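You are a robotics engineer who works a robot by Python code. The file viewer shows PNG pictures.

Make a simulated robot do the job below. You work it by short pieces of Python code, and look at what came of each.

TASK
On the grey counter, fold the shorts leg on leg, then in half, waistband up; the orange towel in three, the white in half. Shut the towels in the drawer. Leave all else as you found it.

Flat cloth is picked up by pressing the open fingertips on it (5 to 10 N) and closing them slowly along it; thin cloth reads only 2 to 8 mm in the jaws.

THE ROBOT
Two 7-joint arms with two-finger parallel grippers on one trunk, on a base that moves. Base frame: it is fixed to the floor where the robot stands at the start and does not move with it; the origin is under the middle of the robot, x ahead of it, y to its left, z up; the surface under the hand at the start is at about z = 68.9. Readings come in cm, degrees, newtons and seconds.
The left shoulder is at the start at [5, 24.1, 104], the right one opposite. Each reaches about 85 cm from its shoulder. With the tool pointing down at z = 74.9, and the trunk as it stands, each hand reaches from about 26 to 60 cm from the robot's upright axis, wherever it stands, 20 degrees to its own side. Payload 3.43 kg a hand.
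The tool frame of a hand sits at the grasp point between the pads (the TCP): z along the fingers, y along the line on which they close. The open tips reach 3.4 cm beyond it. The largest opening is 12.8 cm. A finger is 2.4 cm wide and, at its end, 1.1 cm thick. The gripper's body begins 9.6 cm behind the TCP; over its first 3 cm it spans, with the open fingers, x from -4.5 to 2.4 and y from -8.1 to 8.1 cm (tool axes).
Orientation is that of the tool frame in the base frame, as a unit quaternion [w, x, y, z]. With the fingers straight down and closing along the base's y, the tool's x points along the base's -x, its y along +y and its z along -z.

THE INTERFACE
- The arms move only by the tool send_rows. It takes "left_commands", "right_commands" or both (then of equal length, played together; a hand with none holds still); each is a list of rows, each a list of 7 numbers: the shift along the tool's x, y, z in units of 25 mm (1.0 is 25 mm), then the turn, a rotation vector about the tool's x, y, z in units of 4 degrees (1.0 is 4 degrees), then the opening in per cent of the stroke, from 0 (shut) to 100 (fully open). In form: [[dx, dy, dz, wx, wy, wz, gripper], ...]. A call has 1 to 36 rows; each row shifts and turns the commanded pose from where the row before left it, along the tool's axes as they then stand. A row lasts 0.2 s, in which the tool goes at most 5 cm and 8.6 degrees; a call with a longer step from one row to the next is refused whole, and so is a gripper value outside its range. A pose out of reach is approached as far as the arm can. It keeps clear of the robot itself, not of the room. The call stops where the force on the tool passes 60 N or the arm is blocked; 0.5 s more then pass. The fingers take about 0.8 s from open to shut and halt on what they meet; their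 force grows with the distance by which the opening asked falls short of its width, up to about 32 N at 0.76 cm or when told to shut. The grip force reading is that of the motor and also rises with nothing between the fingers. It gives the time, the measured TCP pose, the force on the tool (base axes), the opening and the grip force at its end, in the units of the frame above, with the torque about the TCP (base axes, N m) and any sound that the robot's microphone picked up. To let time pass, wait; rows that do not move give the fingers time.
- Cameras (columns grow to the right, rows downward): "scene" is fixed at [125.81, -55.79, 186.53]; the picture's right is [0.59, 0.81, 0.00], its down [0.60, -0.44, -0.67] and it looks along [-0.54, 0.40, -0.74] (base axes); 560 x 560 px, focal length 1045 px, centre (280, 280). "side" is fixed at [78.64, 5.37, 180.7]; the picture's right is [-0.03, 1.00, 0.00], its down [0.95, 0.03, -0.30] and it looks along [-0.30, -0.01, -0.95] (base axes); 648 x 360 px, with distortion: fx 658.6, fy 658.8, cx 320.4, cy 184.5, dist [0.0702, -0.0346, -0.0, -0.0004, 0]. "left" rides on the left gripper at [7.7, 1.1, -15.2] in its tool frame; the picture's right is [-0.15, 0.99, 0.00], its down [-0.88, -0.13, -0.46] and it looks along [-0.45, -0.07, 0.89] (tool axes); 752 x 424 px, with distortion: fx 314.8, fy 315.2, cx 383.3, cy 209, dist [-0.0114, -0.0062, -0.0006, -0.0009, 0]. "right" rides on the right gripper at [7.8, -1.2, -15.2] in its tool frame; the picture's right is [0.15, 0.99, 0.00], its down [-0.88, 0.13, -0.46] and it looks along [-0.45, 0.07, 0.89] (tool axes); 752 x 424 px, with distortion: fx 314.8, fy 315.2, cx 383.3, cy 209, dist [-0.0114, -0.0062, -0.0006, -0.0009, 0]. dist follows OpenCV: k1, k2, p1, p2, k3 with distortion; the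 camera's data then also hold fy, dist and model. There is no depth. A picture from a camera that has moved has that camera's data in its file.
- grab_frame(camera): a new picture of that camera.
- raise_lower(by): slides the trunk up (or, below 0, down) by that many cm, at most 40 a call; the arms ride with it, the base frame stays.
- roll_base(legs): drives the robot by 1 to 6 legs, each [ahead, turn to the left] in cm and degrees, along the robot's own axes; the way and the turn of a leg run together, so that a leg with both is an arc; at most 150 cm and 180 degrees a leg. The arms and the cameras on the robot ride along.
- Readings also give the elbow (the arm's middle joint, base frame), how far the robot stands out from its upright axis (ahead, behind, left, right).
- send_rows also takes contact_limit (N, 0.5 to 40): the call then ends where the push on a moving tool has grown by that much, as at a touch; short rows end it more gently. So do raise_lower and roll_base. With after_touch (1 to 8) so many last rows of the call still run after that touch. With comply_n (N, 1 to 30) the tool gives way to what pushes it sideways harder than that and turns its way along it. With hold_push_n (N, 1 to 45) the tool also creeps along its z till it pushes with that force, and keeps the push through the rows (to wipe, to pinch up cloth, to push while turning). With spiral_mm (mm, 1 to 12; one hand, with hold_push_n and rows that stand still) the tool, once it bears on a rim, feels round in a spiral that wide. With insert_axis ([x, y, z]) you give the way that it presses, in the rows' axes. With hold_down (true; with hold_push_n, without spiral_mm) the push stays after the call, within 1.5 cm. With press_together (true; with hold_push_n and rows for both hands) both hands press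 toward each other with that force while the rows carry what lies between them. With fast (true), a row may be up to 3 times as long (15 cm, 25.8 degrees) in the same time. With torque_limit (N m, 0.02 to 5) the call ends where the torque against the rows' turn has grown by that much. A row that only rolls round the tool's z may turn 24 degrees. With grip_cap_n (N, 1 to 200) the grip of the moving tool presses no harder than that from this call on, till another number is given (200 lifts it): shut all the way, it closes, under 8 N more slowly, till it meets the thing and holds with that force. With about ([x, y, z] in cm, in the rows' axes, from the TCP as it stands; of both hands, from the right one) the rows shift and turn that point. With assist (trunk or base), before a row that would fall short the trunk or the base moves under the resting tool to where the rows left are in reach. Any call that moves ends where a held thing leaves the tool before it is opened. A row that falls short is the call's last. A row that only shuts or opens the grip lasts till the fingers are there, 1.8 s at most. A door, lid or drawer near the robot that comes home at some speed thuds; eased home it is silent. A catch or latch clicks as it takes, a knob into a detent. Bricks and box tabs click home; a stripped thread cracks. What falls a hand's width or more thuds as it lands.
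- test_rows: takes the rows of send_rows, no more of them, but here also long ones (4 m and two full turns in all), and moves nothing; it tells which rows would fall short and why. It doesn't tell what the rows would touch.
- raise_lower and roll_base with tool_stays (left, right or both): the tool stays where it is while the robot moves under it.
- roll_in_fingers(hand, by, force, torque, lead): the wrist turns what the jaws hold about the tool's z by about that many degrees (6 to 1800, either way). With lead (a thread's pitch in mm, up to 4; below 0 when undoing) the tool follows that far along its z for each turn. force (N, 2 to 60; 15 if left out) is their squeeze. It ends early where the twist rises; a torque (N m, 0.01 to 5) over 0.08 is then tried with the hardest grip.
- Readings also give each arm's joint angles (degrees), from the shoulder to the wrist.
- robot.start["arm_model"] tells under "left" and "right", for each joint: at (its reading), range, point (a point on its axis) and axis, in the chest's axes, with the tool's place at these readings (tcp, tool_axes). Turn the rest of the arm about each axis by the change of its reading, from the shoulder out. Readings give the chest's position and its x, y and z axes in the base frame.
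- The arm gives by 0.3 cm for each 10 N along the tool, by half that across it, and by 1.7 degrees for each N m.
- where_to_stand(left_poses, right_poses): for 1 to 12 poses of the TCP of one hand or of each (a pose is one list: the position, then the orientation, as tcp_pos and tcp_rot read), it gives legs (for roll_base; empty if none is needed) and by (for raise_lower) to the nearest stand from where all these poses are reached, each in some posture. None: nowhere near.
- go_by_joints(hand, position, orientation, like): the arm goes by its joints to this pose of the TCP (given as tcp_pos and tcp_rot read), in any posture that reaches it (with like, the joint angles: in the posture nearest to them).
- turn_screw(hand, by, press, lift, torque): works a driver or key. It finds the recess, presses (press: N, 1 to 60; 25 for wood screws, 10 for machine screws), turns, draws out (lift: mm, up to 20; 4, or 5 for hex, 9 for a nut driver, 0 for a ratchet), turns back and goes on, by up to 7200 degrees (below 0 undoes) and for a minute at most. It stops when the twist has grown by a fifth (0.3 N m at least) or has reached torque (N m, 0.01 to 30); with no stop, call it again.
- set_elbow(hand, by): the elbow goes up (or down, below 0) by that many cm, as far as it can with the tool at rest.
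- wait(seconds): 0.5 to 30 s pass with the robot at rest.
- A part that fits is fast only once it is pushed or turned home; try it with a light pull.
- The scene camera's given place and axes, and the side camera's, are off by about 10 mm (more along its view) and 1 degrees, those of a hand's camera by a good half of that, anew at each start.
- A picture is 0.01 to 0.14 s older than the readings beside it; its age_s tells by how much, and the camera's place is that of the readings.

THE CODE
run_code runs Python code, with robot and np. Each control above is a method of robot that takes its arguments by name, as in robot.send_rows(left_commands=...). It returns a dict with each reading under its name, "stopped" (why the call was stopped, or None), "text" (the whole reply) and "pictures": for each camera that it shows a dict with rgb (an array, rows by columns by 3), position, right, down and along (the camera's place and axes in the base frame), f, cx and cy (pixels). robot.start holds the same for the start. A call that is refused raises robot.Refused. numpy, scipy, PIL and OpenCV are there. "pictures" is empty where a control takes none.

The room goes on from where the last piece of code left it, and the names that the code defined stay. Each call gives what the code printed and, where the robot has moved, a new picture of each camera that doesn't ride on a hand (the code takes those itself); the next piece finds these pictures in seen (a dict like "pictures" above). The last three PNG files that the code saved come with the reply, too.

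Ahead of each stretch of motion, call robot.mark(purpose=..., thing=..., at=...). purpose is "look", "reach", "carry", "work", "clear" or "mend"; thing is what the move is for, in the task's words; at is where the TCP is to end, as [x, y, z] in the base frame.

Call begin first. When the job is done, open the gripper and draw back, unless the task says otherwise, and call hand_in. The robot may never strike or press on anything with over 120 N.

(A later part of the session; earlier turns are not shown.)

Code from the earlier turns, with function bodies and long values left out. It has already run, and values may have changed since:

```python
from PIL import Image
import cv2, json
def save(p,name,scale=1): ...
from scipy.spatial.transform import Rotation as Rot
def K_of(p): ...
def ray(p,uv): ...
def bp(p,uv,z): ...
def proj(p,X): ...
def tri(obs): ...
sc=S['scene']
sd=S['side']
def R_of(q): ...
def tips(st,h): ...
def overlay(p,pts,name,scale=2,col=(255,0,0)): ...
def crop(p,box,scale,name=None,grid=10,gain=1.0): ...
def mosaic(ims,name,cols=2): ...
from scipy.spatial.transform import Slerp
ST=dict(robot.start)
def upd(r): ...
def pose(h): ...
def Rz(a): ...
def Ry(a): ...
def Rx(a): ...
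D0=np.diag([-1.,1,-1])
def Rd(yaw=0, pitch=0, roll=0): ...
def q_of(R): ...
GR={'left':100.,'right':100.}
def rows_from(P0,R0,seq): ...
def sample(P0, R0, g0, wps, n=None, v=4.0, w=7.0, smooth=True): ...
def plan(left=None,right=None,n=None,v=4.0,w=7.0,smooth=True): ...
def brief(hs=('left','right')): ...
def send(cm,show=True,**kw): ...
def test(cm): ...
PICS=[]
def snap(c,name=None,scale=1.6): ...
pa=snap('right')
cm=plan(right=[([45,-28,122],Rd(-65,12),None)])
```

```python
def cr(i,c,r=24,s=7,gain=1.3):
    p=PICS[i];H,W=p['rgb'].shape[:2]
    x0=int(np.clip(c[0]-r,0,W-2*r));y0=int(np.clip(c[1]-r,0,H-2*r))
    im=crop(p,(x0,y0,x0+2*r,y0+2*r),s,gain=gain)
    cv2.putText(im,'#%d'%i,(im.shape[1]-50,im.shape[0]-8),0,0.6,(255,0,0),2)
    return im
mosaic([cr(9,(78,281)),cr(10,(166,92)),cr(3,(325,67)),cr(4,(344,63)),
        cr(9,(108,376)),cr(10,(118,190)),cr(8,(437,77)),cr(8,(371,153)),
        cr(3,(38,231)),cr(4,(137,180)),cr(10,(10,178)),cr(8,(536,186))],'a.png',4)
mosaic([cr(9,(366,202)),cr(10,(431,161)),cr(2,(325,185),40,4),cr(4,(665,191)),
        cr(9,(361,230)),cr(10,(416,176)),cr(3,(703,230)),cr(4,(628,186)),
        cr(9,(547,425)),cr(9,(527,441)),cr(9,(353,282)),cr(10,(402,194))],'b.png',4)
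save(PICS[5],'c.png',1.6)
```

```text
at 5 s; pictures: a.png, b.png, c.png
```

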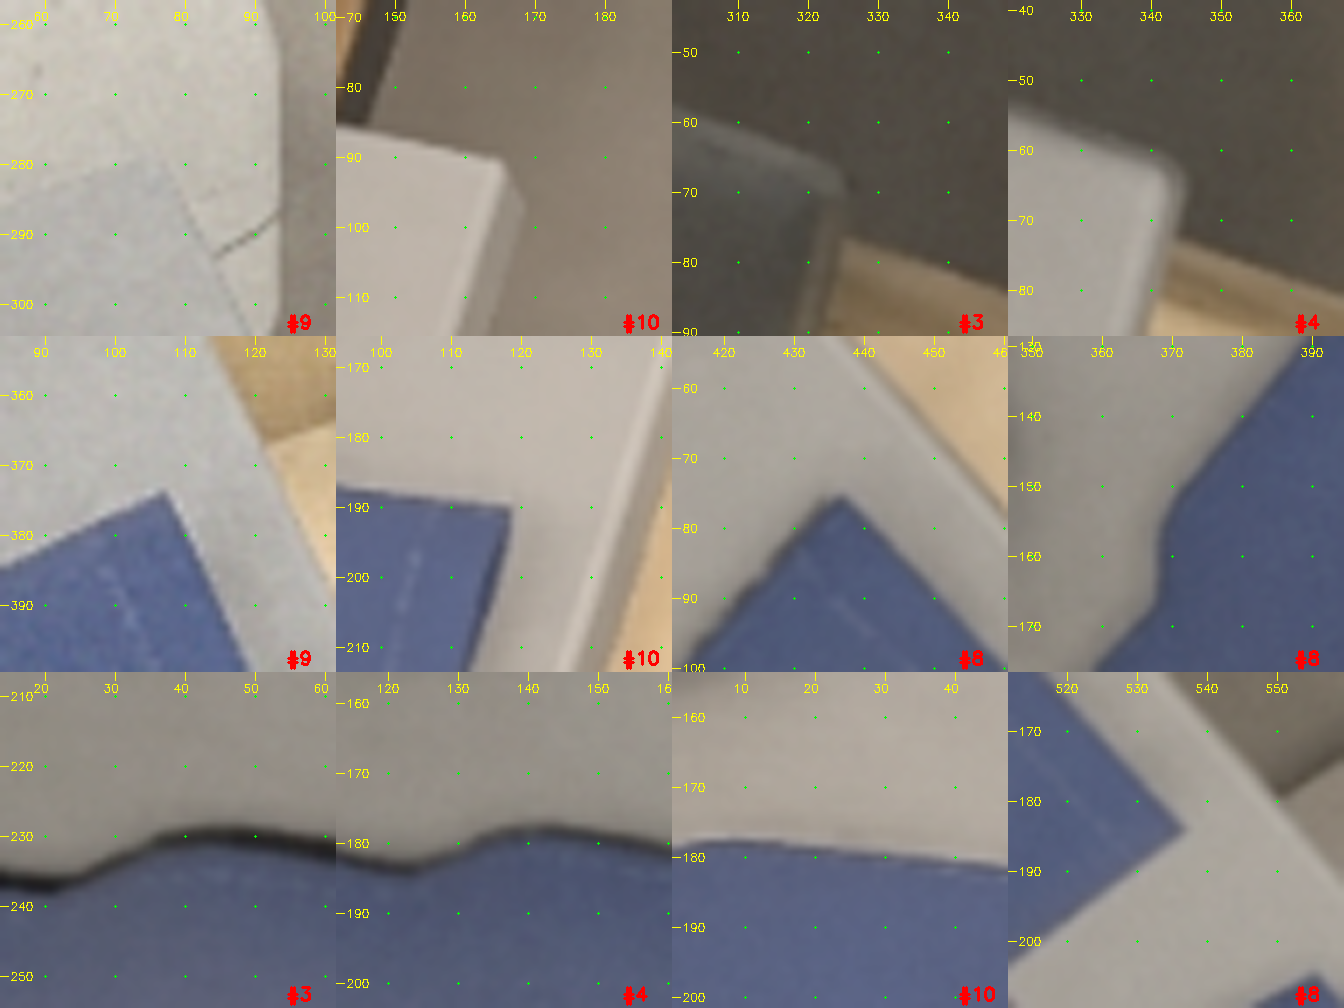

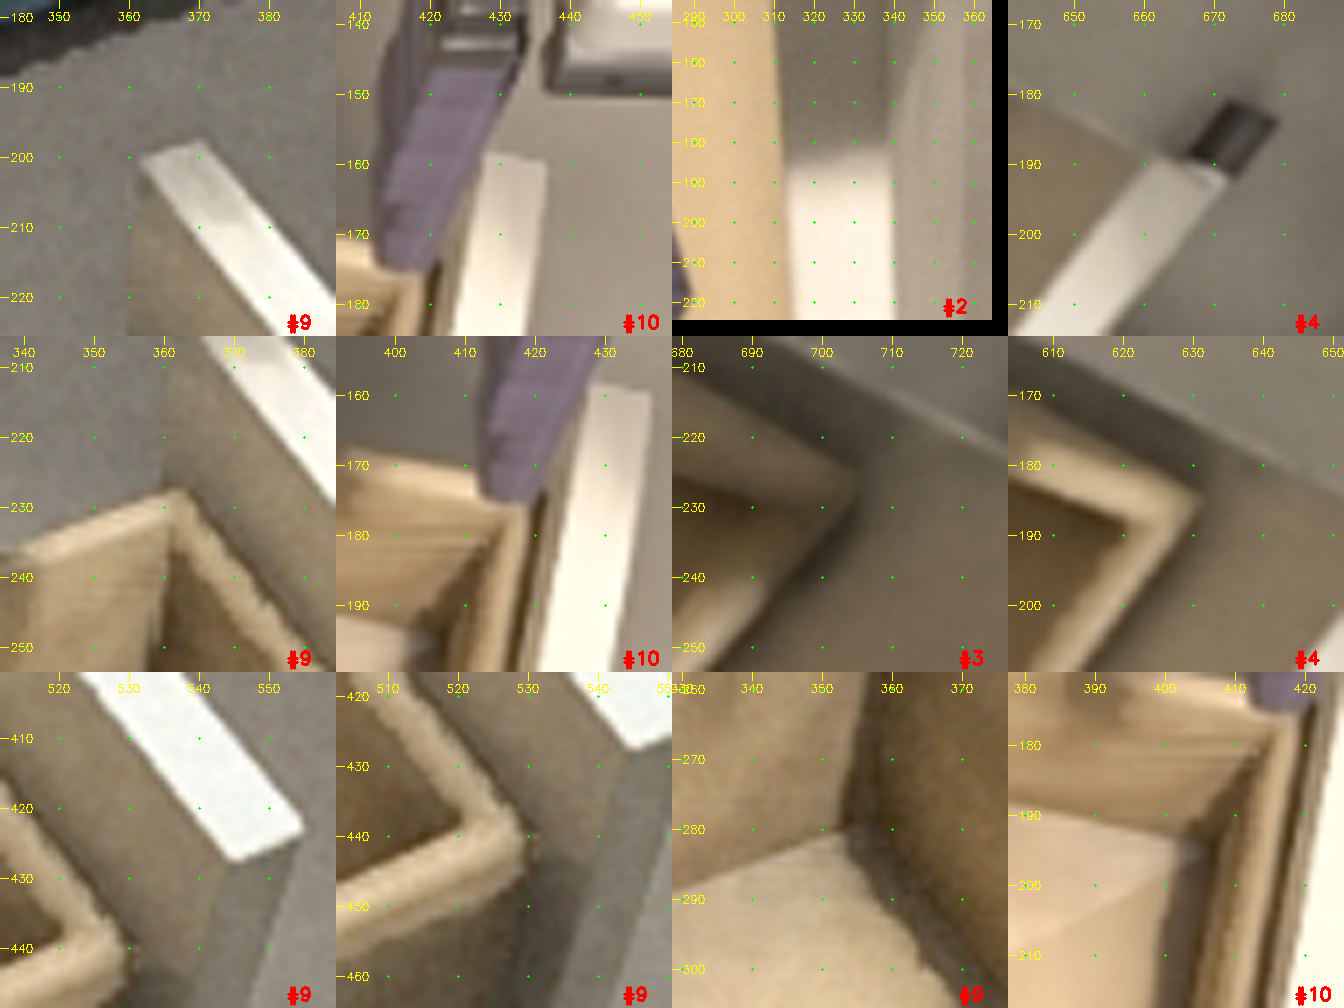

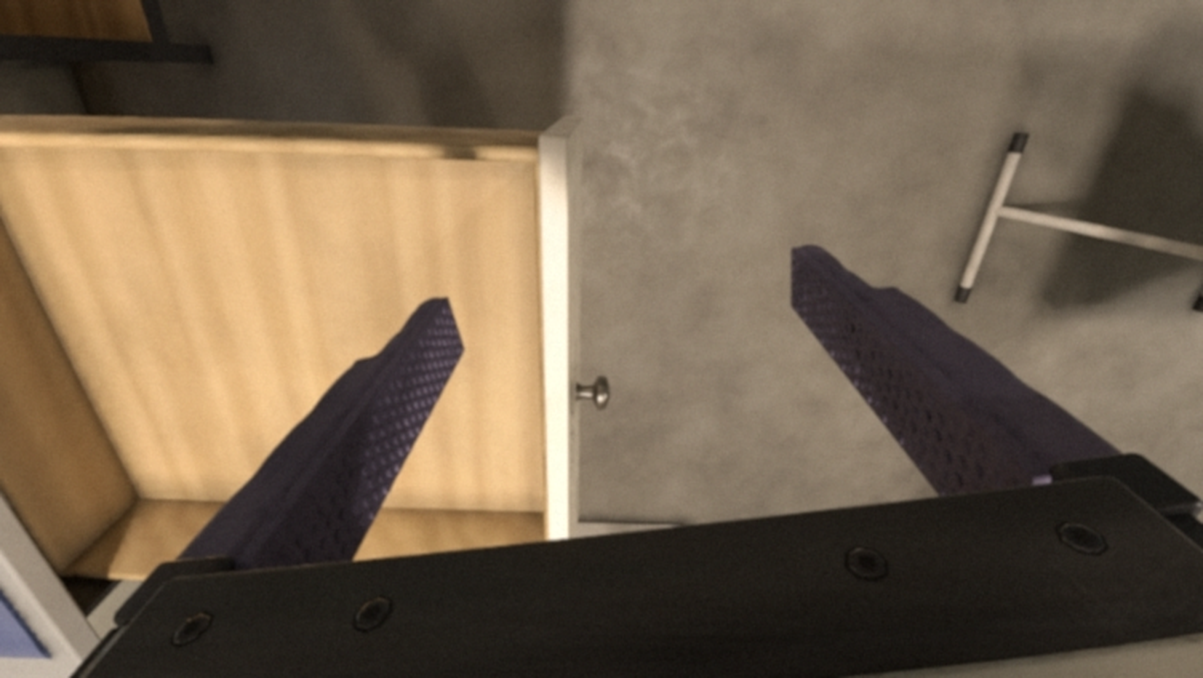

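```python
mosaic([cr(2,(312,110)),cr(2,(340,108)),cr(5,(346,86)),cr(2,(372,305)),
        cr(5,(374,245)),cr(10,(421,310)),cr(5,(30,408)),cr(5,(86,312)),
        cr(2,(27,367)),cr(4,(478,327)),cr(2,(666,90)),cr(5,(637,85))],'a.png',4)
mosaic([cr(1,(145,122)),cr(1,(241,125)),cr(1,(408,192)),cr(1,(496,194)),
        cr(10,(420,168)),cr(10,(519,168)),cr(9,(375,170)),cr(9,(450,130)),
        cr(9,(72,170)),cr(10,(30,100)),cr(3,(680,272)),cr(8,(325,5))],'b.png',4)
```

```text
at 5 s; pictures: a.png, b.png
```

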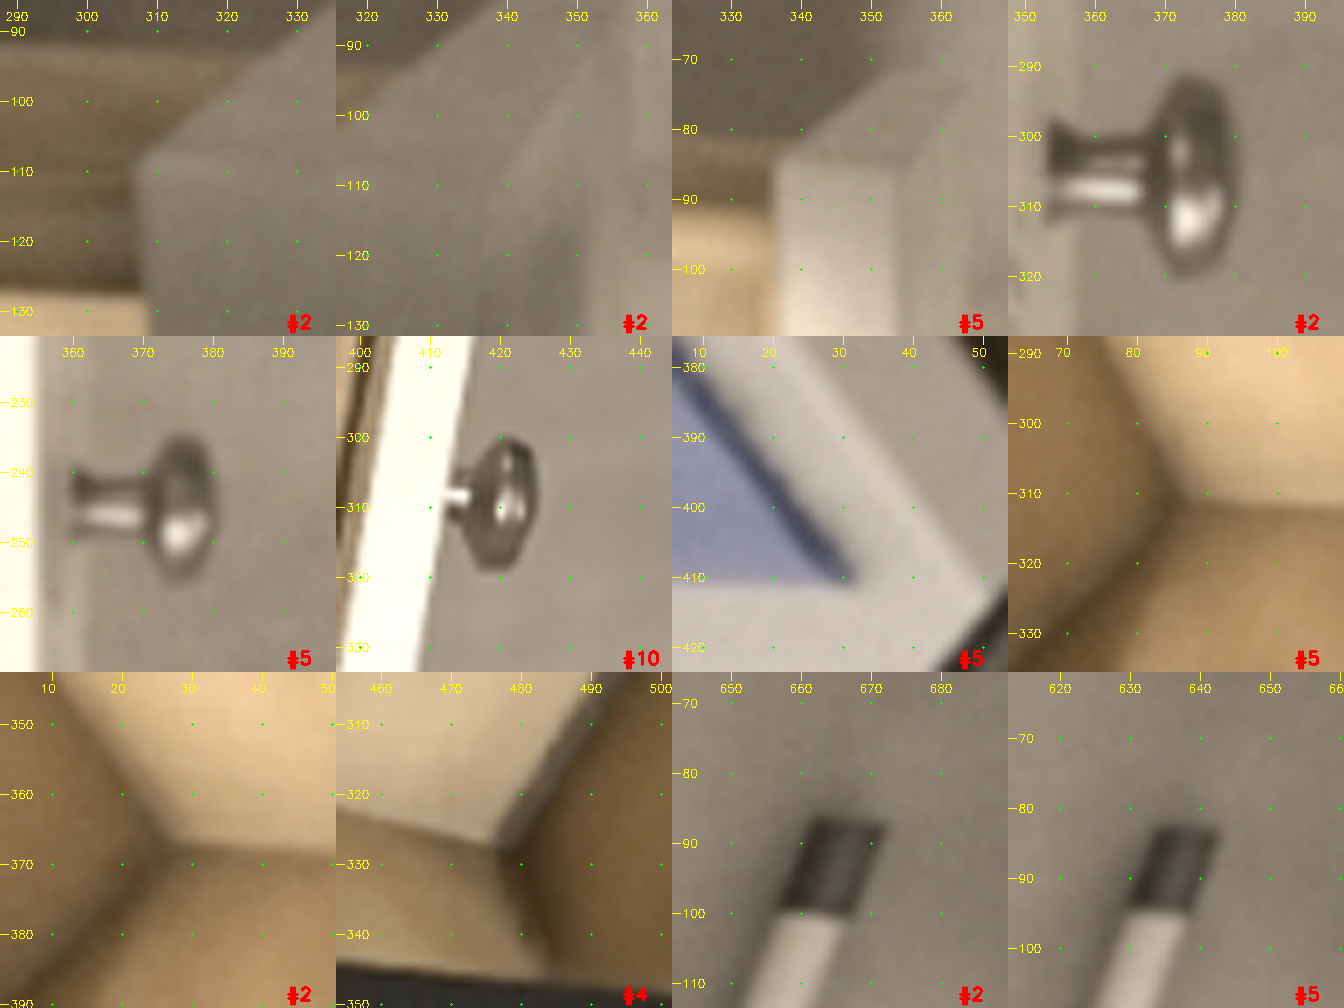

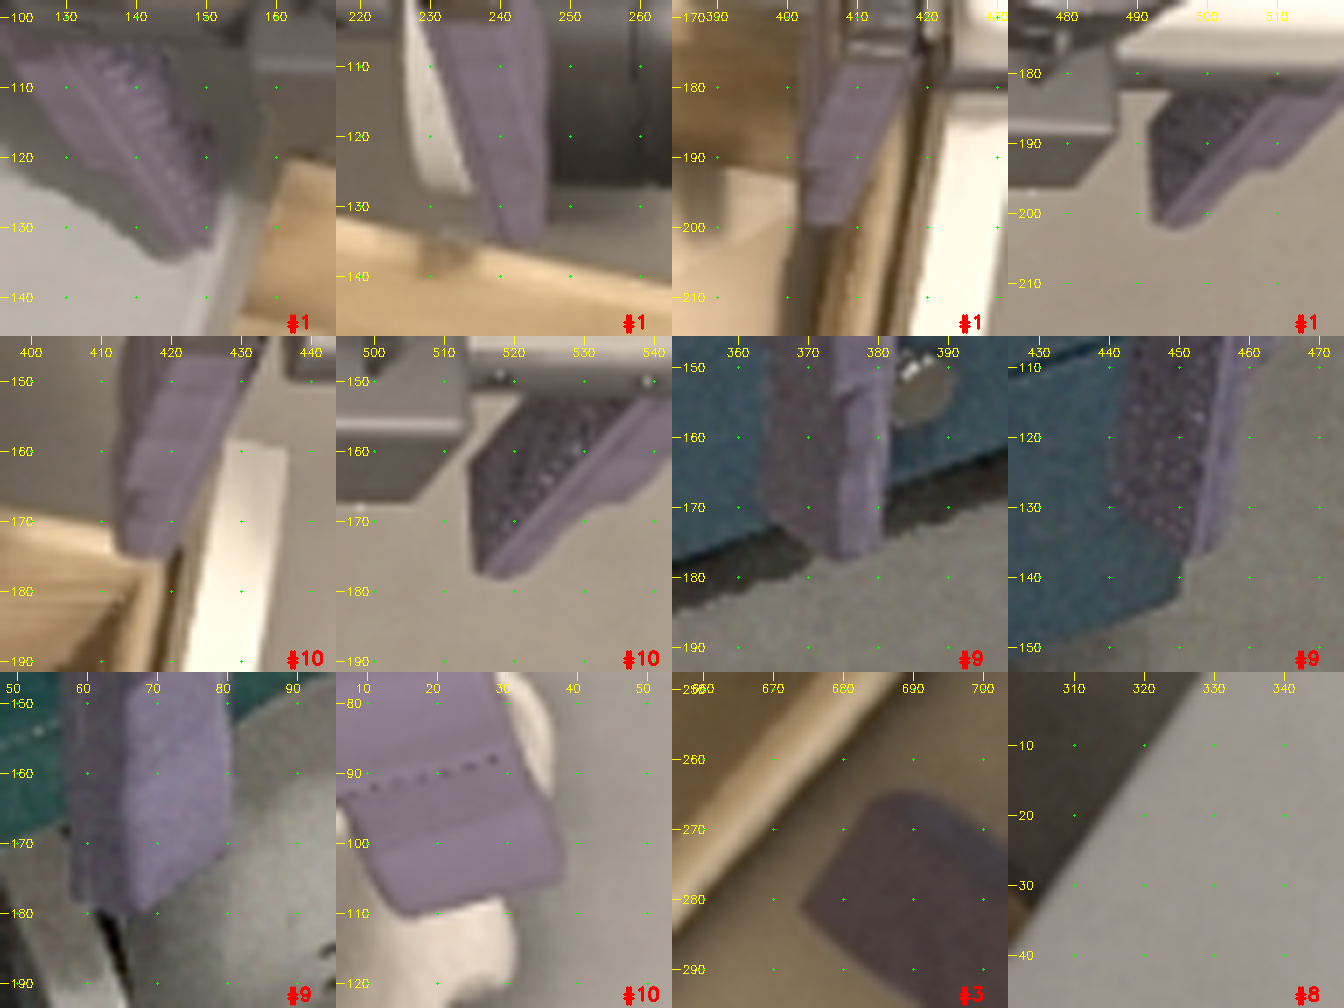

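```python
from scipy.optimize import least_squares
CAMS=['scene','side','left','right']
CAL={c:np.zeros(6) for c in CAMS}
def fix(p,cal=None):
    c=(cal or CAL)[p['cam']]
    M=np.array([p['right'],p['down'],p['along']],float).T
    U,_,Vt=np.linalg.svd(M);M=U@Vt
    M2=M@Rot.from_rotvec(c[3:],degrees=True).as_matrix()
    q=dict(p);q['position']=np.array(p['position'])+M@c[:3];q['right'],q['down'],q['along']=M2.T
    return q
TIP=[(3,'right',1,-1,(296.5,175.7)),(3,'right',-1,-1,(296.8,207.5)),(3,'right',1,1,(493.3,201)),(3,'right',-1,1,(483.8,231)),
(2,'left',1,-1,(279.2,185.7)),(2,'left',-1,-1,(289.3,218)),(2,'left',1,1,(494.3,155)),(2,'left',-1,1,(494.2,190.7)),
(0,'right',-1,-1,(101.5,302)),(0,'right',1,1,(179.3,246.5)),(0,'right',-1,1,(189,256.3)),(0,'left',-1,-1,(374.3,241)),(0,'left',1,1,(431.3,193)),(0,'left',-1,1,(442,201.3)),
(9,'left',-1,-1,(380.3,176.5)),(9,'left',1,1,(440.5,128.5)),(9,'left',-1,1,(451.5,137)),
(1,'right',-1,-1,(151,132.5)),(1,'right',-1,1,(239.5,134.5)),(1,'left',-1,-1,(408.3,199.5)),(1,'left',-1,1,(492.5,201.5)),(1,'left',1,1,(491.8,187)),
(10,'left',-1,-1,(419.7,175)),(10,'left',-1,1,(514.7,177.5)),(10,'left',1,1,(513.5,162))]
FE={'C1':{9:(76.5,278.5),10:(165.5,90.5),3:(324,66),4:(343.5,62.5)},
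'S1':{9:(107,373.7),10:(118.7,190),8:(436.8,75.5)},
'S2':{8:(536.8,184),5:(30.5,410.5)},
'F1':{9:(361.5,200.2),10:(427.5,158.3),2:(307,108),5:(336.5,84),4:(662,189)},
'F2':{9:(370.5,197.7),10:(436.7,159.7),2:(338.5,109.5),5:(353.8,85.3),4:(671.5,192.5)},
'knob':{2:(374,305.7),5:(375,245.3),10:(420,309.7)},
'D1':{9:(362.5,227.5),4:(631,184.5),3:(706,226)},
'D2':{9:(353.5,280.5),10:(405.5,194)},
'D3':{5:(86.5,311.5),2:(26.5,367)},
'foot':{2:(666.5,86.7),5:(638,83),4:(675.5,182.5)},
'notch':{3:(20,238),4:(122.5,185.5),8:(368.5,166.5)}}
def solve(verbose=True):
    names=list(FE)
    X0=[tri([(fix(PICS[i]),uv) for i,uv in FE[n].items()])[0] for n in names]
    x0=np.concatenate([*(CAL[c] for c in CAMS),[1.2,0,3.4],*X0])
    def res(x,lab=None):
        cal={c:x[6*k:6*k+6] for k,c in enumerate(CAMS)};a,b,zt=x[24:27];r=[]
        F={}
        def g(i):
            if i not in F:F[i]=fix(PICS[i],cal)
            return F[i]
        for i,h,sx,sy,uv in TIP:
            st=PICS[i]['st'];X=np.array(st[h+'_tcp_pos'])+R_of(st[h+'_tcp_rot'])@np.array([sx*a,sy*(st[h+'_width']/2+b),zt])
            e=proj(g(i),X)-uv;r+=list(e/1.0)
            if lab is not None: lab.append((i,h,sx,sy,e))
        for k,n in enumerate(names):
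            for i,uv in FE[n].items():
                e=proj(g(i),x[27+3*k:30+3*k])-uv;r+=list(e/1.0)
                if lab is not None: lab.append((n,i,e))
        for k,c in enumerate(CAMS):
            s=1 if k<2 else .6
            r+=list(cal[c][:3]/(np.array([1,1,2])*s))+list(cal[c][3:]/s)
        r+=[(a-1.2)/.1,b/.1,(zt-3.4)/.1]
        return np.array(r)
    s=least_squares(res,x0,loss='soft_l1')
    for k,c in enumerate(CAMS): CAL[c]=s.x[6*k:6*k+6]; print(c,CAL[c])
    print('finger',s.x[24:27],'cost',s.cost)
    lab=[];res(s.x,lab)
    if verbose:
        for l in lab:
            if np.abs(l[-1]).max()>1.5: print(l)
    return {n:s.x[27+3*k:30+3*k] for k,n in enumerate(names)}
PT=solve()
for n in PT: print(n,PT[n])
```

```text
scene [ 0.01 -0.82  1.02  0.61  0.37  0.74]
side [-0.64  0.09  0.39  0.13  0.14  0.22]
left [-0.31 -0.34  0.78 -0.02  0.24  0.14]
right [-0.53 -1.13 -0.83  0.54 -0.56  0.43]
finger [1.15 0.09 3.39] cost 12.621320168806111
C1 [ 33.99 -20.58  85.42]
S1 [ 50.9  -25.78  86.62]
S2 [ 78.35 -30.94  86.32]
F1 [43.15 20.71 82.92]
F2 [43.46 22.25 82.87]
knob [65.64 20.36 73.99]
D1 [44.33 20.25 78.63]
D2 [44.7  18.96 68.31]
D3 [ 75.9  -35.94  68.77]
foot [ 63.19 108.77  -0.15]
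notch [ 50.37 -45.12  86.26]
at 5 s; pictures: none, as the robot has not moved
```

```python
def B(i,uv,z): return bp(fix(PICS[i]),uv,z)
a=B(8,(327,0),85.9);b=B(8,(176,224),85.9);print('near edge',a,b)
for n,uv in dict(fe1=(392,0),fe2=(560,192),fe3=(603,243),back1=(176,224),back2=(378,337),far1=(462,345),far2=(500,325)).items(): print(n,B(8,uv,85.9))
e=B(8,(560,192),85.9)-PT['C1'];print(np.degrees(np.arctan2(e[1],e[0])))
e=PT['knob']-PT['F2'];print(e)
print(B(9,(555,423),82.9),B(9,(545,427.5),82.9))
e=B(9,(555,423),82.9)-PT['F2'];print(np.degrees(np.arctan2(e[1],e[0])),np.linalg.norm(e))
def topmap(p,xr,yr,z,s=10,name=None,grid=10,frame=None,gain=1.0):
    # picture rows: x down ; columns: y right  (or in 'frame' coordinates: u right, v up)
    p=fix(p)
    if frame is None:
        xs=np.arange(xr[0],xr[1],1/s);ys=np.arange(yr[0],yr[1],1/s)
        Y,X=np.meshgrid(ys,xs);W=np.stack([X,Y,np.full_like(X,z)],-1)
    else:
        us=np.arange(xr[0],xr[1],1/s);vs=np.arange(yr[1],yr[0],-1/s)
        U,V=np.meshgrid(us,vs);W=frame(np.stack([U,V,np.full_like(U,z)],-1))
    sh=W.shape[:2];c=(W.reshape(-1,3)-p['position'])@np.array([p['right'],p['down'],p['along']]).T
    K,Dd=K_of(p);zc=np.maximum(c[:,2],1e-3);x=c[:,0]/zc;y=c[:,1]/zc;r2=x*x+y*y
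    k=1+Dd[0]*r2+Dd[1]*r2*r2;xd=x*k+2*Dd[2]*x*y+Dd[3]*(r2+2*x*x);yd=y*k+Dd[2]*(r2+2*y*y)+2*Dd[3]*x*y
    u=K[0,0]*xd+K[0,2];v=K[1,1]*yd+K[1,2];bad=(c[:,2]<1)|(r2>3);u[bad]=-9;v[bad]=-9
    rgb=p['rgb']
    if gain!=1: rgb=(255*(rgb/255.)**(1/gain)).astype(np.uint8)
    im=cv2.remap(rgb,u.reshape(sh).astype(np.float32),v.reshape(sh).astype(np.float32),cv2.INTER_CUBIC)
    if grid:
        im=im.copy()
        ga=np.arange(np.ceil(xr[0]/grid)*grid,xr[1],grid);gb=np.arange(np.ceil(yr[0]/grid)*grid,yr[1],grid)
        for A in ga:
            for Bb in gb:
                pt=(int(round((Bb-yr[0])*s)),int(round((A-xr[0])*s))) if frame is None else (int(round((A-xr[0])*s)),int(round((yr[1]-Bb)*s)))
                cv2.drawMarker(im,pt,(0,255,0),cv2.MARKER_CROSS,5,1)
        for A in ga: cv2.putText(im,'%g'%A,(2,int((A-xr[0])*s)+4) if frame is None else (int((A-xr[0])*s)-8,12),0,0.42,(255,255,0),1)
        for Bb in gb: cv2.putText(im,'%g'%Bb,(int((Bb-yr[0])*s)-10,12) if frame is None else (2,int((yr[1]-Bb)*s)+4),0,0.42,(255,255,0),1)
    if name: Image.fromarray(im).save(name)
    return im
topmap(PICS[8],(10,135),(-110,-10),86,8,'a.png')
topmap(PICS[5],(0,200),(-60,200),0,4,'b.png',grid=20,gain=1.3)
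topmap(PICS[8],(20,220),(-140,80),0,4,'c.png',grid=20,gain=1.3);
```

```text
near edge [ 32.95 -26.2   85.9 ] [ 23.06 -80.27  85.9 ]
fe1 [ 40.23 -21.58  85.9 ]
fe2 [ 83.78 -29.88  85.9 ]
fe3 [102.51 -33.59  85.9 ]
back1 [ 23.06 -80.27  85.9 ]
back2 [ 82.8  -94.02  85.9 ]
far1 [106.12 -83.23  85.9 ]
far2 [107.5  -68.88  85.9 ]
-10.578188255626191
[22.18 -1.89 -8.88]
[86.88 14.14 82.9 ] [86.61 12.72 82.9 ]
-10.570834692823043 44.16932259618209
at 5 s; pictures: a.png, b.png, c.png
```

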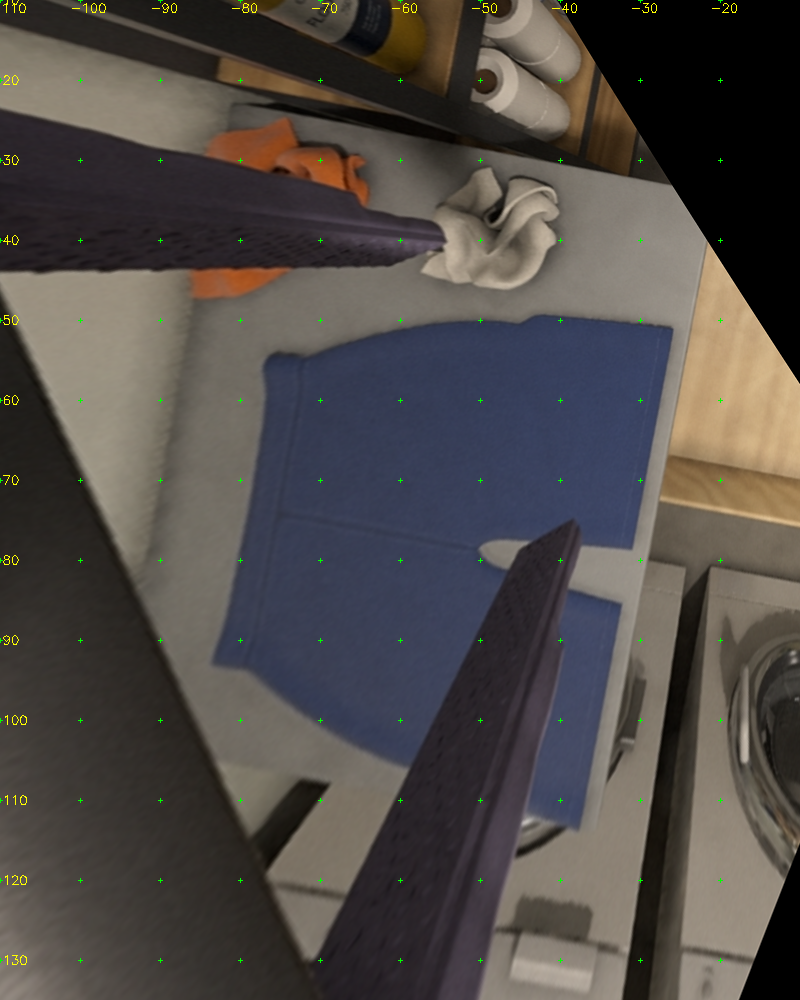

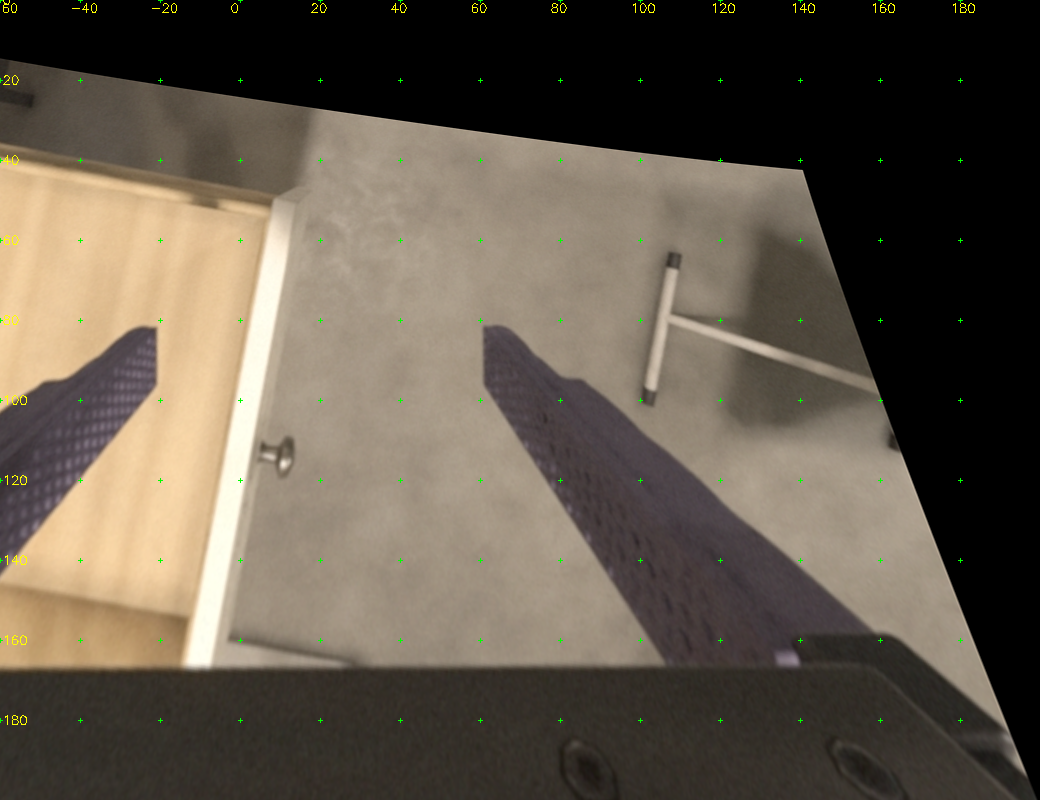

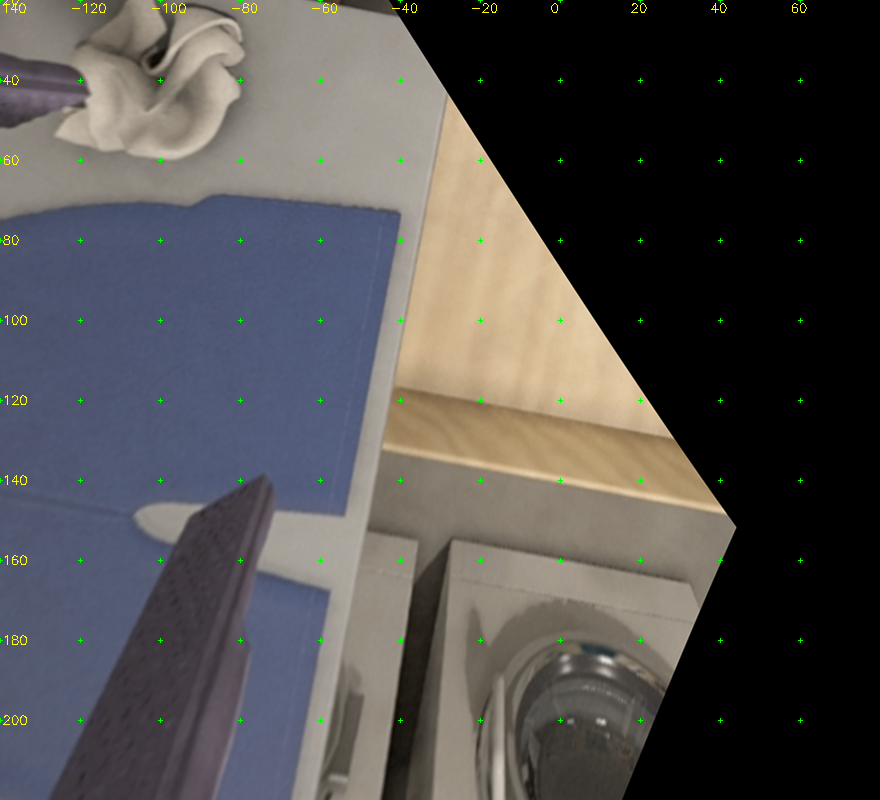

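```python
KH=-100.57; KO=np.array([34.0,-20.6,0]); RK=Rz(KH)
def toK(P): return (np.array(P,float)-KO)@RK
def toW(P): return np.array(P,float)@RK.T+KO
def TK(obs): 
    X,e=tri([(fix(PICS[i]),uv) for i,uv in obs]); return X,e
for n in PT: print(n,toK(PT[n]))
print('robot',toK([0,0,0]))
for n,uv in dict(hemR=(436.8,75.5),hemRi=(536.8,184),hemLi=(556,205),hemL=(616.5,272),crotch=(467,243),wR=(317,269),wL=(427,332),backR=(176,224),back2=(378,337),far1=(462,345),far2=(500,325)).items(): print(n,toK(B(8,uv,86.2)))
print('blue cab floor corner',B(9,(297,194),0),B(9,(450,143),0),B(9,(240,127),0),B(10,(541,20),0),B(10,(640,38),0))
print('shelf foot',toK(B(5,(131,37),0)),toK(B(2,(102,34),0)),toK(B(4,(279,17),0)))
print('washer',toK(B(8,(592,150),0)),toK(B(8,(740,52),0)),toK(B(8,(577,165),0)))
print('wheel',B(10,(240,126),9),B(10,(380,129),9))
print('knee',TK([(9,(200,275)),(10,(365,87))]),TK([(0,(195,287)),(1,(362,102))]))
crop(PICS[9],(0,0,280,330),3,'a.png',grid=20,gain=1.2)
crop(PICS[10],(180,0,440,160),4,'b.png',grid=20,gain=1.2)
crop(PICS[8],(480,0,752,424),3,'c.png',grid=20,gain=1.2);
```

```text
C1 [-0.01 -0.02 85.42]
S1 [ 2.   17.57 86.62]
S2 [ 2.03 45.5  86.32]
F1 [-42.29   1.42  82.92]
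F2 [-43.85   1.44  82.87]
knob [-46.07  23.59  73.99]
D1 [-42.05   2.66  78.63]
D2 [-40.85   3.26  68.31]
D3 [ 7.39 44.01 68.77]
foot [-132.53    4.96   -0.15]
notch [21.1  20.59 86.26]
robot [-14.01 -37.2    0.  ]
hemR [ 2.08 17.7  86.2 ]
hemRi [ 2.04 45.61 86.2 ]
hemLi [ 2.03 52.67 86.2 ]
hemL [ 2.06 80.88 86.2 ]
crotch [20.46 48.62 86.2 ]
wR [50.59 30.34 86.2 ]
wL [50.62 69.12 86.2 ]
backR [60.28  0.22 86.2 ]
back2 [62.82 61.09 86.2 ]
far1 [48.02 81.91 86.2 ]
far2 [33.75 80.64 86.2 ]
blue cab floor corner [-34.39  69.66   0.  ] [-25.24 115.79   0.  ] [-65.91  73.81   0.  ] [-33.07  69.74   0.  ] [-27.41  98.96   0.  ]
shelf foot [32.89 -1.98  0.  ] [32.62 -2.47  0.  ] [32.86 -0.96  0.  ]
washer [-16.4  120.45   0.  ] [-76.96 121.04   0.  ] [ -7.68 123.13   0.  ]
wheel [  8.29 -19.58   9.  ] [ 8.04 19.61  9.  ]
knee (array([11.65, 12.44, 44.81]), [array([5.8, 2.5]), array([-2.8, -4.3])]) (array([13.9 , 11.1 , 43.81]), [array([12. ,  4.6]), array([-6.1, -8.4])])
at 5 s; pictures: a.png, b.png, c.png
```

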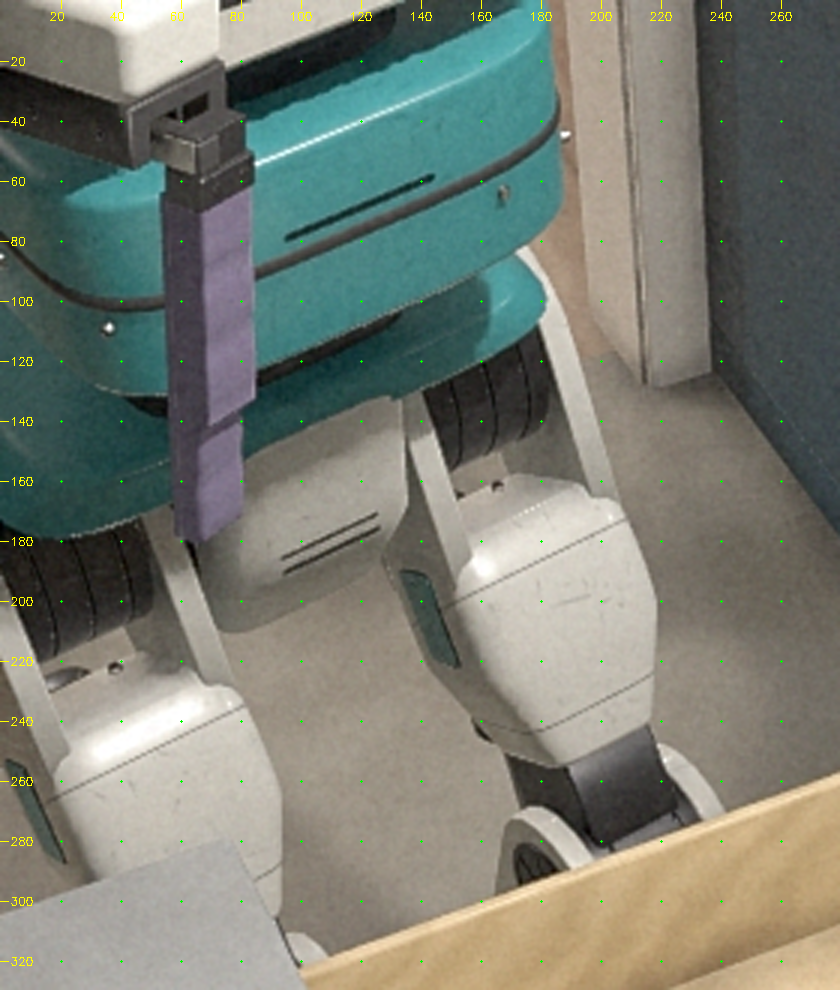

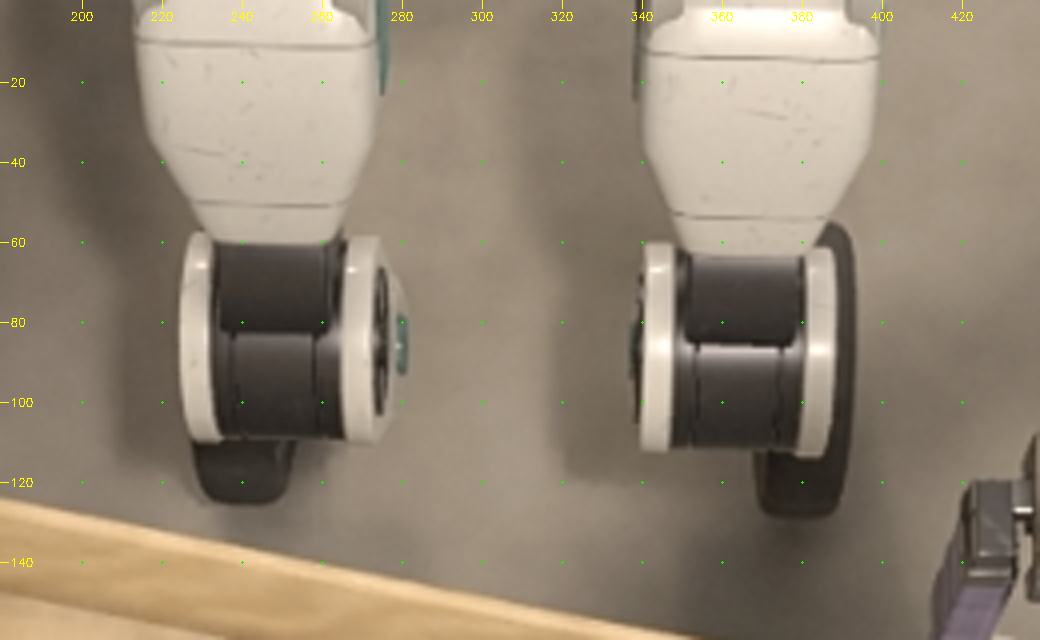

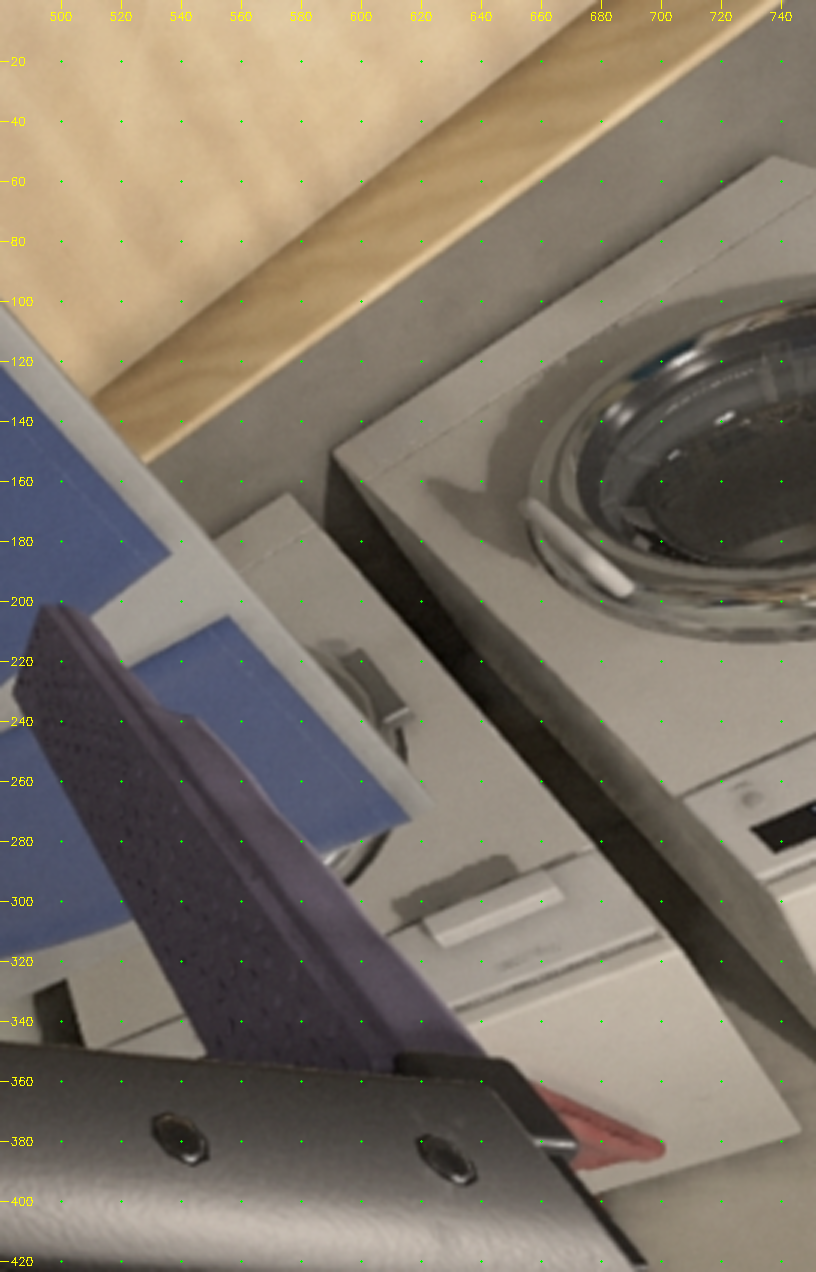

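```python
print('knee disc',TK([(9,(178,291)),(10,(340,86))]),TK([(0,(170,296)),(1,(340,103))]))
print('thigh line L',TK([(9,(208,172)),(10,(399,14))]),TK([(9,(146,202)),(10,(341,12))]))
crop(PICS[0],(0,0,240,320),3,'a.png',grid=20,gain=1.2)
crop(PICS[6],(0,0,240,320),3,'b.png',grid=20,gain=1.2)
AM=robot.start['arm_model']
def skew(a): return np.array([[0,-a[2],a[1]],[a[2],0,-a[0]],[-a[1],a[0],0]])
AX={h:np.array(AM[h]['axis'])/np.linalg.norm(AM[h]['axis'],axis=1)[:,None] for h in AM}
PO={h:np.array(AM[h]['point']) for h in AM}
def fk(h,q):
    R=np.eye(3);t=np.zeros(3);pts=[];axs=[]
    for i in range(7):
        a=AX[h][i];p=PO[h][i];pts.append(R@p+t);axs.append(R@a)
        th=np.radians(q[i]-AM[h]['at'][i]);S=skew(a);Ri=np.eye(3)+np.sin(th)*S+(1-np.cos(th))*S@S
        t=R@(p-Ri@p)+t;R=R@Ri
    return R@np.array(AM[h]['tcp'])+t,R@np.array(AM[h]['tool_axes']).T,np.array(pts),np.array(axs)
P,R,pts,_=fk('right',ST['right_joint angles']);print(P+ST['chest position'],pts[3]+ST['chest position'],R[:,2],pose('right'))
for h in AM: print(np.linalg.norm(PO[h][3]-PO[h][1]),np.linalg.norm(PO[h][5]-PO[h][3]))
def ik(h,P,R,q0,it=80,marg=3):
    lo,hi=np.array(AM[h]['range']).T;lo=lo+marg;hi=hi-marg;q=np.clip(np.array(q0,float),lo,hi)
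    for k in range(it):
        p,r,pts,axs=fk(h,q)
        e=np.r_[P-p,20*Rot.from_matrix(R@r.T).as_rotvec()]
        if np.linalg.norm(e)<0.03:break
        J=np.r_[np.cross(axs,p-pts).T,20*axs.T]
        act=np.ones(7)
        for _ in range(3):
            Ja=J*act;dq=Ja.T@np.linalg.solve(Ja@Ja.T+4*np.eye(6),e)
            b=((q<=lo+1e-6)&(dq<0))|((q>=hi-1e-6)&(dq>0))
            if not b.any():break
            act[b]=0
        dq=np.degrees(dq);dq*=min(1,15/np.abs(dq).max());q=np.clip(q+dq,lo,hi)
    return q,np.linalg.norm(e),pts
# greatest shoulder-wrist distance
q=np.array(AM['right']['at']);
for e in (2,10,20,30,40,60):
    q[3]=e;pts=fk('right',q)[2];print(e,np.linalg.norm(pts[5]-pts[1]))
```

```text
knee disc (array([11.68,  7.04, 44.28]), [array([3.6, 1.7]), array([-1.7, -2.7])]) (array([14.61,  5.81, 45.32]), [array([14.5,  5.6]), array([ -7.4, -10.1])])
thigh line L (array([ 4.91, 18.72, 62.55]), [array([0.1, 0. ]), array([-0. , -0.1])]) (array([ 3.24,  6.84, 60.55]), [array([1.4, 0.8]), array([-0.7, -1.3])])
[ 44.94 -28.02 122.08] [ 20.93 -41.99 135.82] [ 0.09 -0.19 -0.98] (array([ 44.94, -28.03, 122.09]), array([[-0.41,  0.91,  0.09],
       [ 0.89,  0.42, -0.19],
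       [-0.21,  0.  , -0.98]]))
31.066074744003306 30.066315038594276
31.065308625539195 30.065137618178298
2 61.05998302172702
10 61.11594039584958
20 60.767393769190896
30 59.95649762382134
40 58.689428621523724
60 54.828782587193146
at 5 s; pictures: a.png, b.png
```

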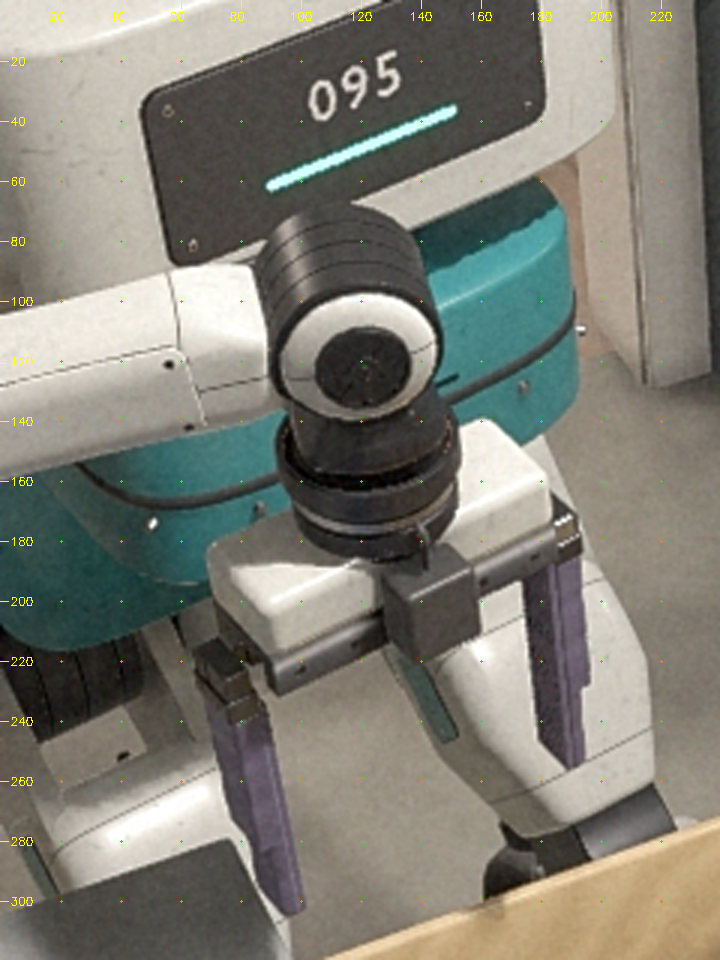

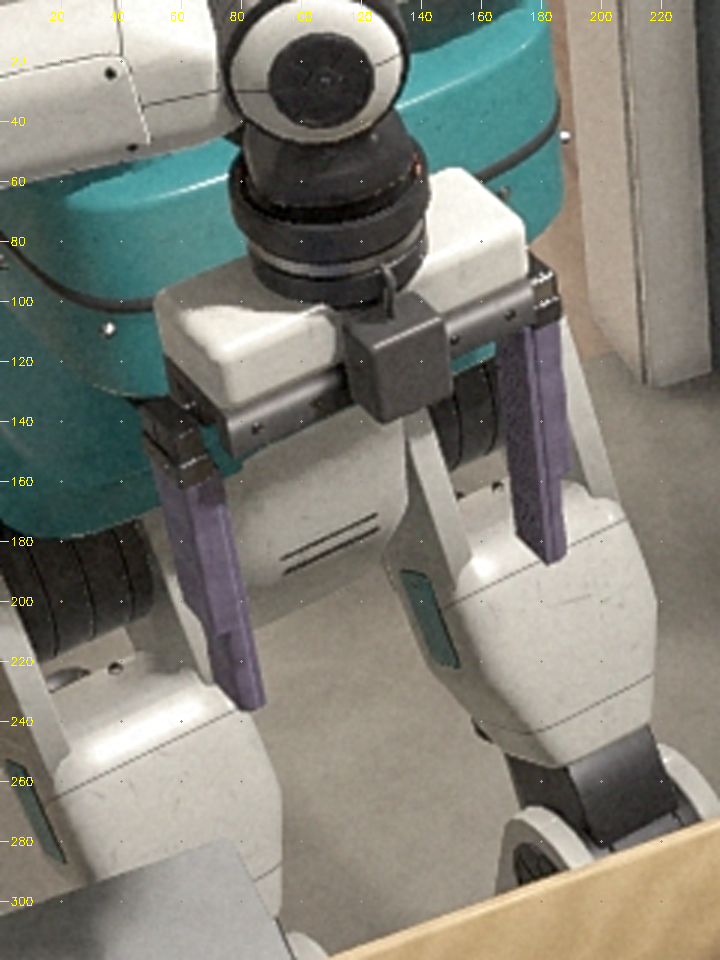

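```python
def RdK(yaw=0,pitch=0,roll=0): return RK@Rd(yaw,pitch,roll)
def tcp_for_tip(tipK,R): return toW(tipK)-R[:,2]*3.4
def poseK(h):
    P,R=pose(h); return toK(P),RK.T@R
def tipK(h):
    P,R=pose(h); return toK(P+3.4*R[:,2])
print(tri([(fix(PICS[0]),(174,128)),({**fix(PICS[6]),'position':fix(PICS[6])['position']-[0,0,12]},(167.5,64))]))
print(tri([(fix(PICS[0]),(51,174)),({**fix(PICS[6]),'position':fix(PICS[6])['position']-[0,0,12]},(36,109))]))
Rp=RdK(90,15,-25); print(RK.T@Rp[:,2])
wp=[(tcp_for_tip([-49,13,86],Rp),Rp,20),(tcp_for_tip([-47,16,78.5],Rp),Rp,0)]
cm1=plan(left=wp,v=3); test(cm1)
P1=wp[-1][0]
allr=cm1['left_commands']+rows_from(P1,Rp,sample(P1,Rp,0,[(tcp_for_tip([1,16,78.5],Rp),Rp,0)],14))
test({'left_commands':allr});
```

```text
(array([12.85,  8.21, 82.85]), [array([-0.,  0.]), array([ 0., -0.])])
(array([ 12.04, -12.73,  84.  ]), [array([-0.3,  0.1]), array([ 0.3, -0.1])])
[ 0.42  0.23 -0.88]
10 rows: left hand would fall short: row 7, 8, 9 (row 7: joint 7 at its end (1 is at the shoulder); short by 0.9 cm and 0.0 degrees; another posture of the arm reaches the last pose; with assist the robot looks for a place from which the rows are in reach)
24 rows: left hand would fall short: row 7, 8, 9 (row 7: joint 7 at its end (1 is at the shoulder); short by 0.9 cm and 0.0 degrees; another posture of the arm reaches the last pose; with assist the robot looks for a place from which the rows are in reach)
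at 5 s; pictures: scene, side
```

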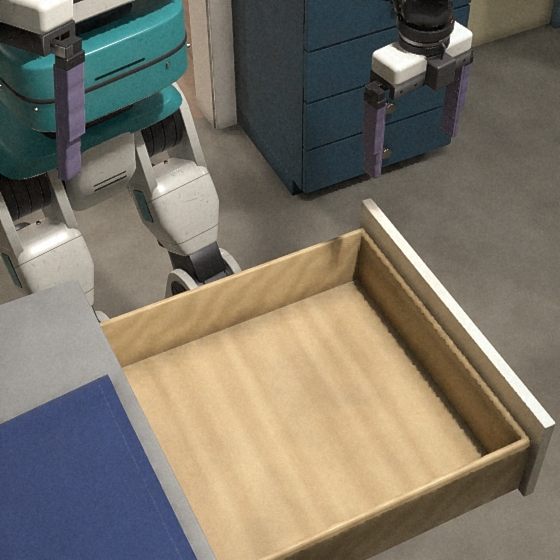

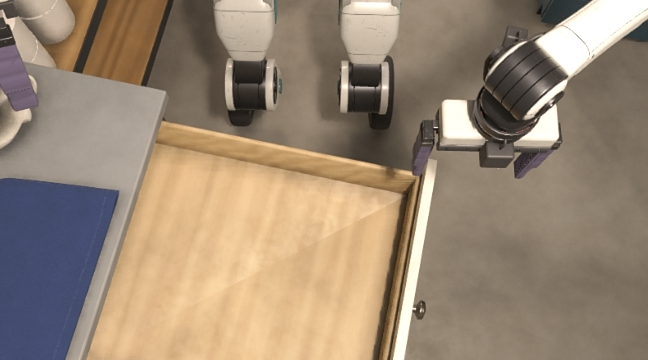

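```python
for yaw,pit,rol in ((100,8,-20),(105,5,-20),(110,0,-20)):
    Rp=RdK(yaw,pit,rol); print(RK.T@Rp[:,2])
    wp=[(tcp_for_tip([-49,12,86],Rp),Rp,20),(tcp_for_tip([-47,15,78.5],Rp),Rp,0)]
    cm1=plan(left=wp,v=3)
    P1=wp[-1][0]
    allr=cm1['left_commands']+rows_from(P1,Rp,sample(P1,Rp,0,[(tcp_for_tip([1,15,78.5],Rp),Rp,0)],14))
    test({'left_commands':allr});
```

```text
[ 0.31  0.19 -0.93]
22 rows: left hand would fall short: row 22 (row 22: the arm would meet the robot's body; short by 1.3 cm and 0.0 degrees; the last pose is in reach with the trunk moved by -10.0 cm; with assist the robot looks for a place from which the rows are in reach)
[ 0.31  0.17 -0.94]
22 rows: left hand would fall short: row 22 (row 22: the arm would meet the robot's body; short by 1.7 cm and 0.0 degrees; no clear posture reaches the last pose from here; it does with the base 10.0 cm ahead and 0.0 to the left; it does with the tool turned by [-15.0, -1.0, -1.0] degrees about the base axes; with assist the robot looks for a place from which the rows are in reach)
[ 0.32  0.12 -0.94]
23 rows: left hand would fall short: row 22, 23 (row 22: the arm would meet the robot's body; short by 0.6 cm and 0.0 degrees; no clear posture reaches the last pose from here; it does with the base 10.0 cm ahead and 0.0 to the left; it does with the tool turned by [-15.0, -2.0, 0.0] degrees about the base axes; with assist the robot looks for a place from which the rows are in reach)
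at 5 s; pictures: scene, side
```

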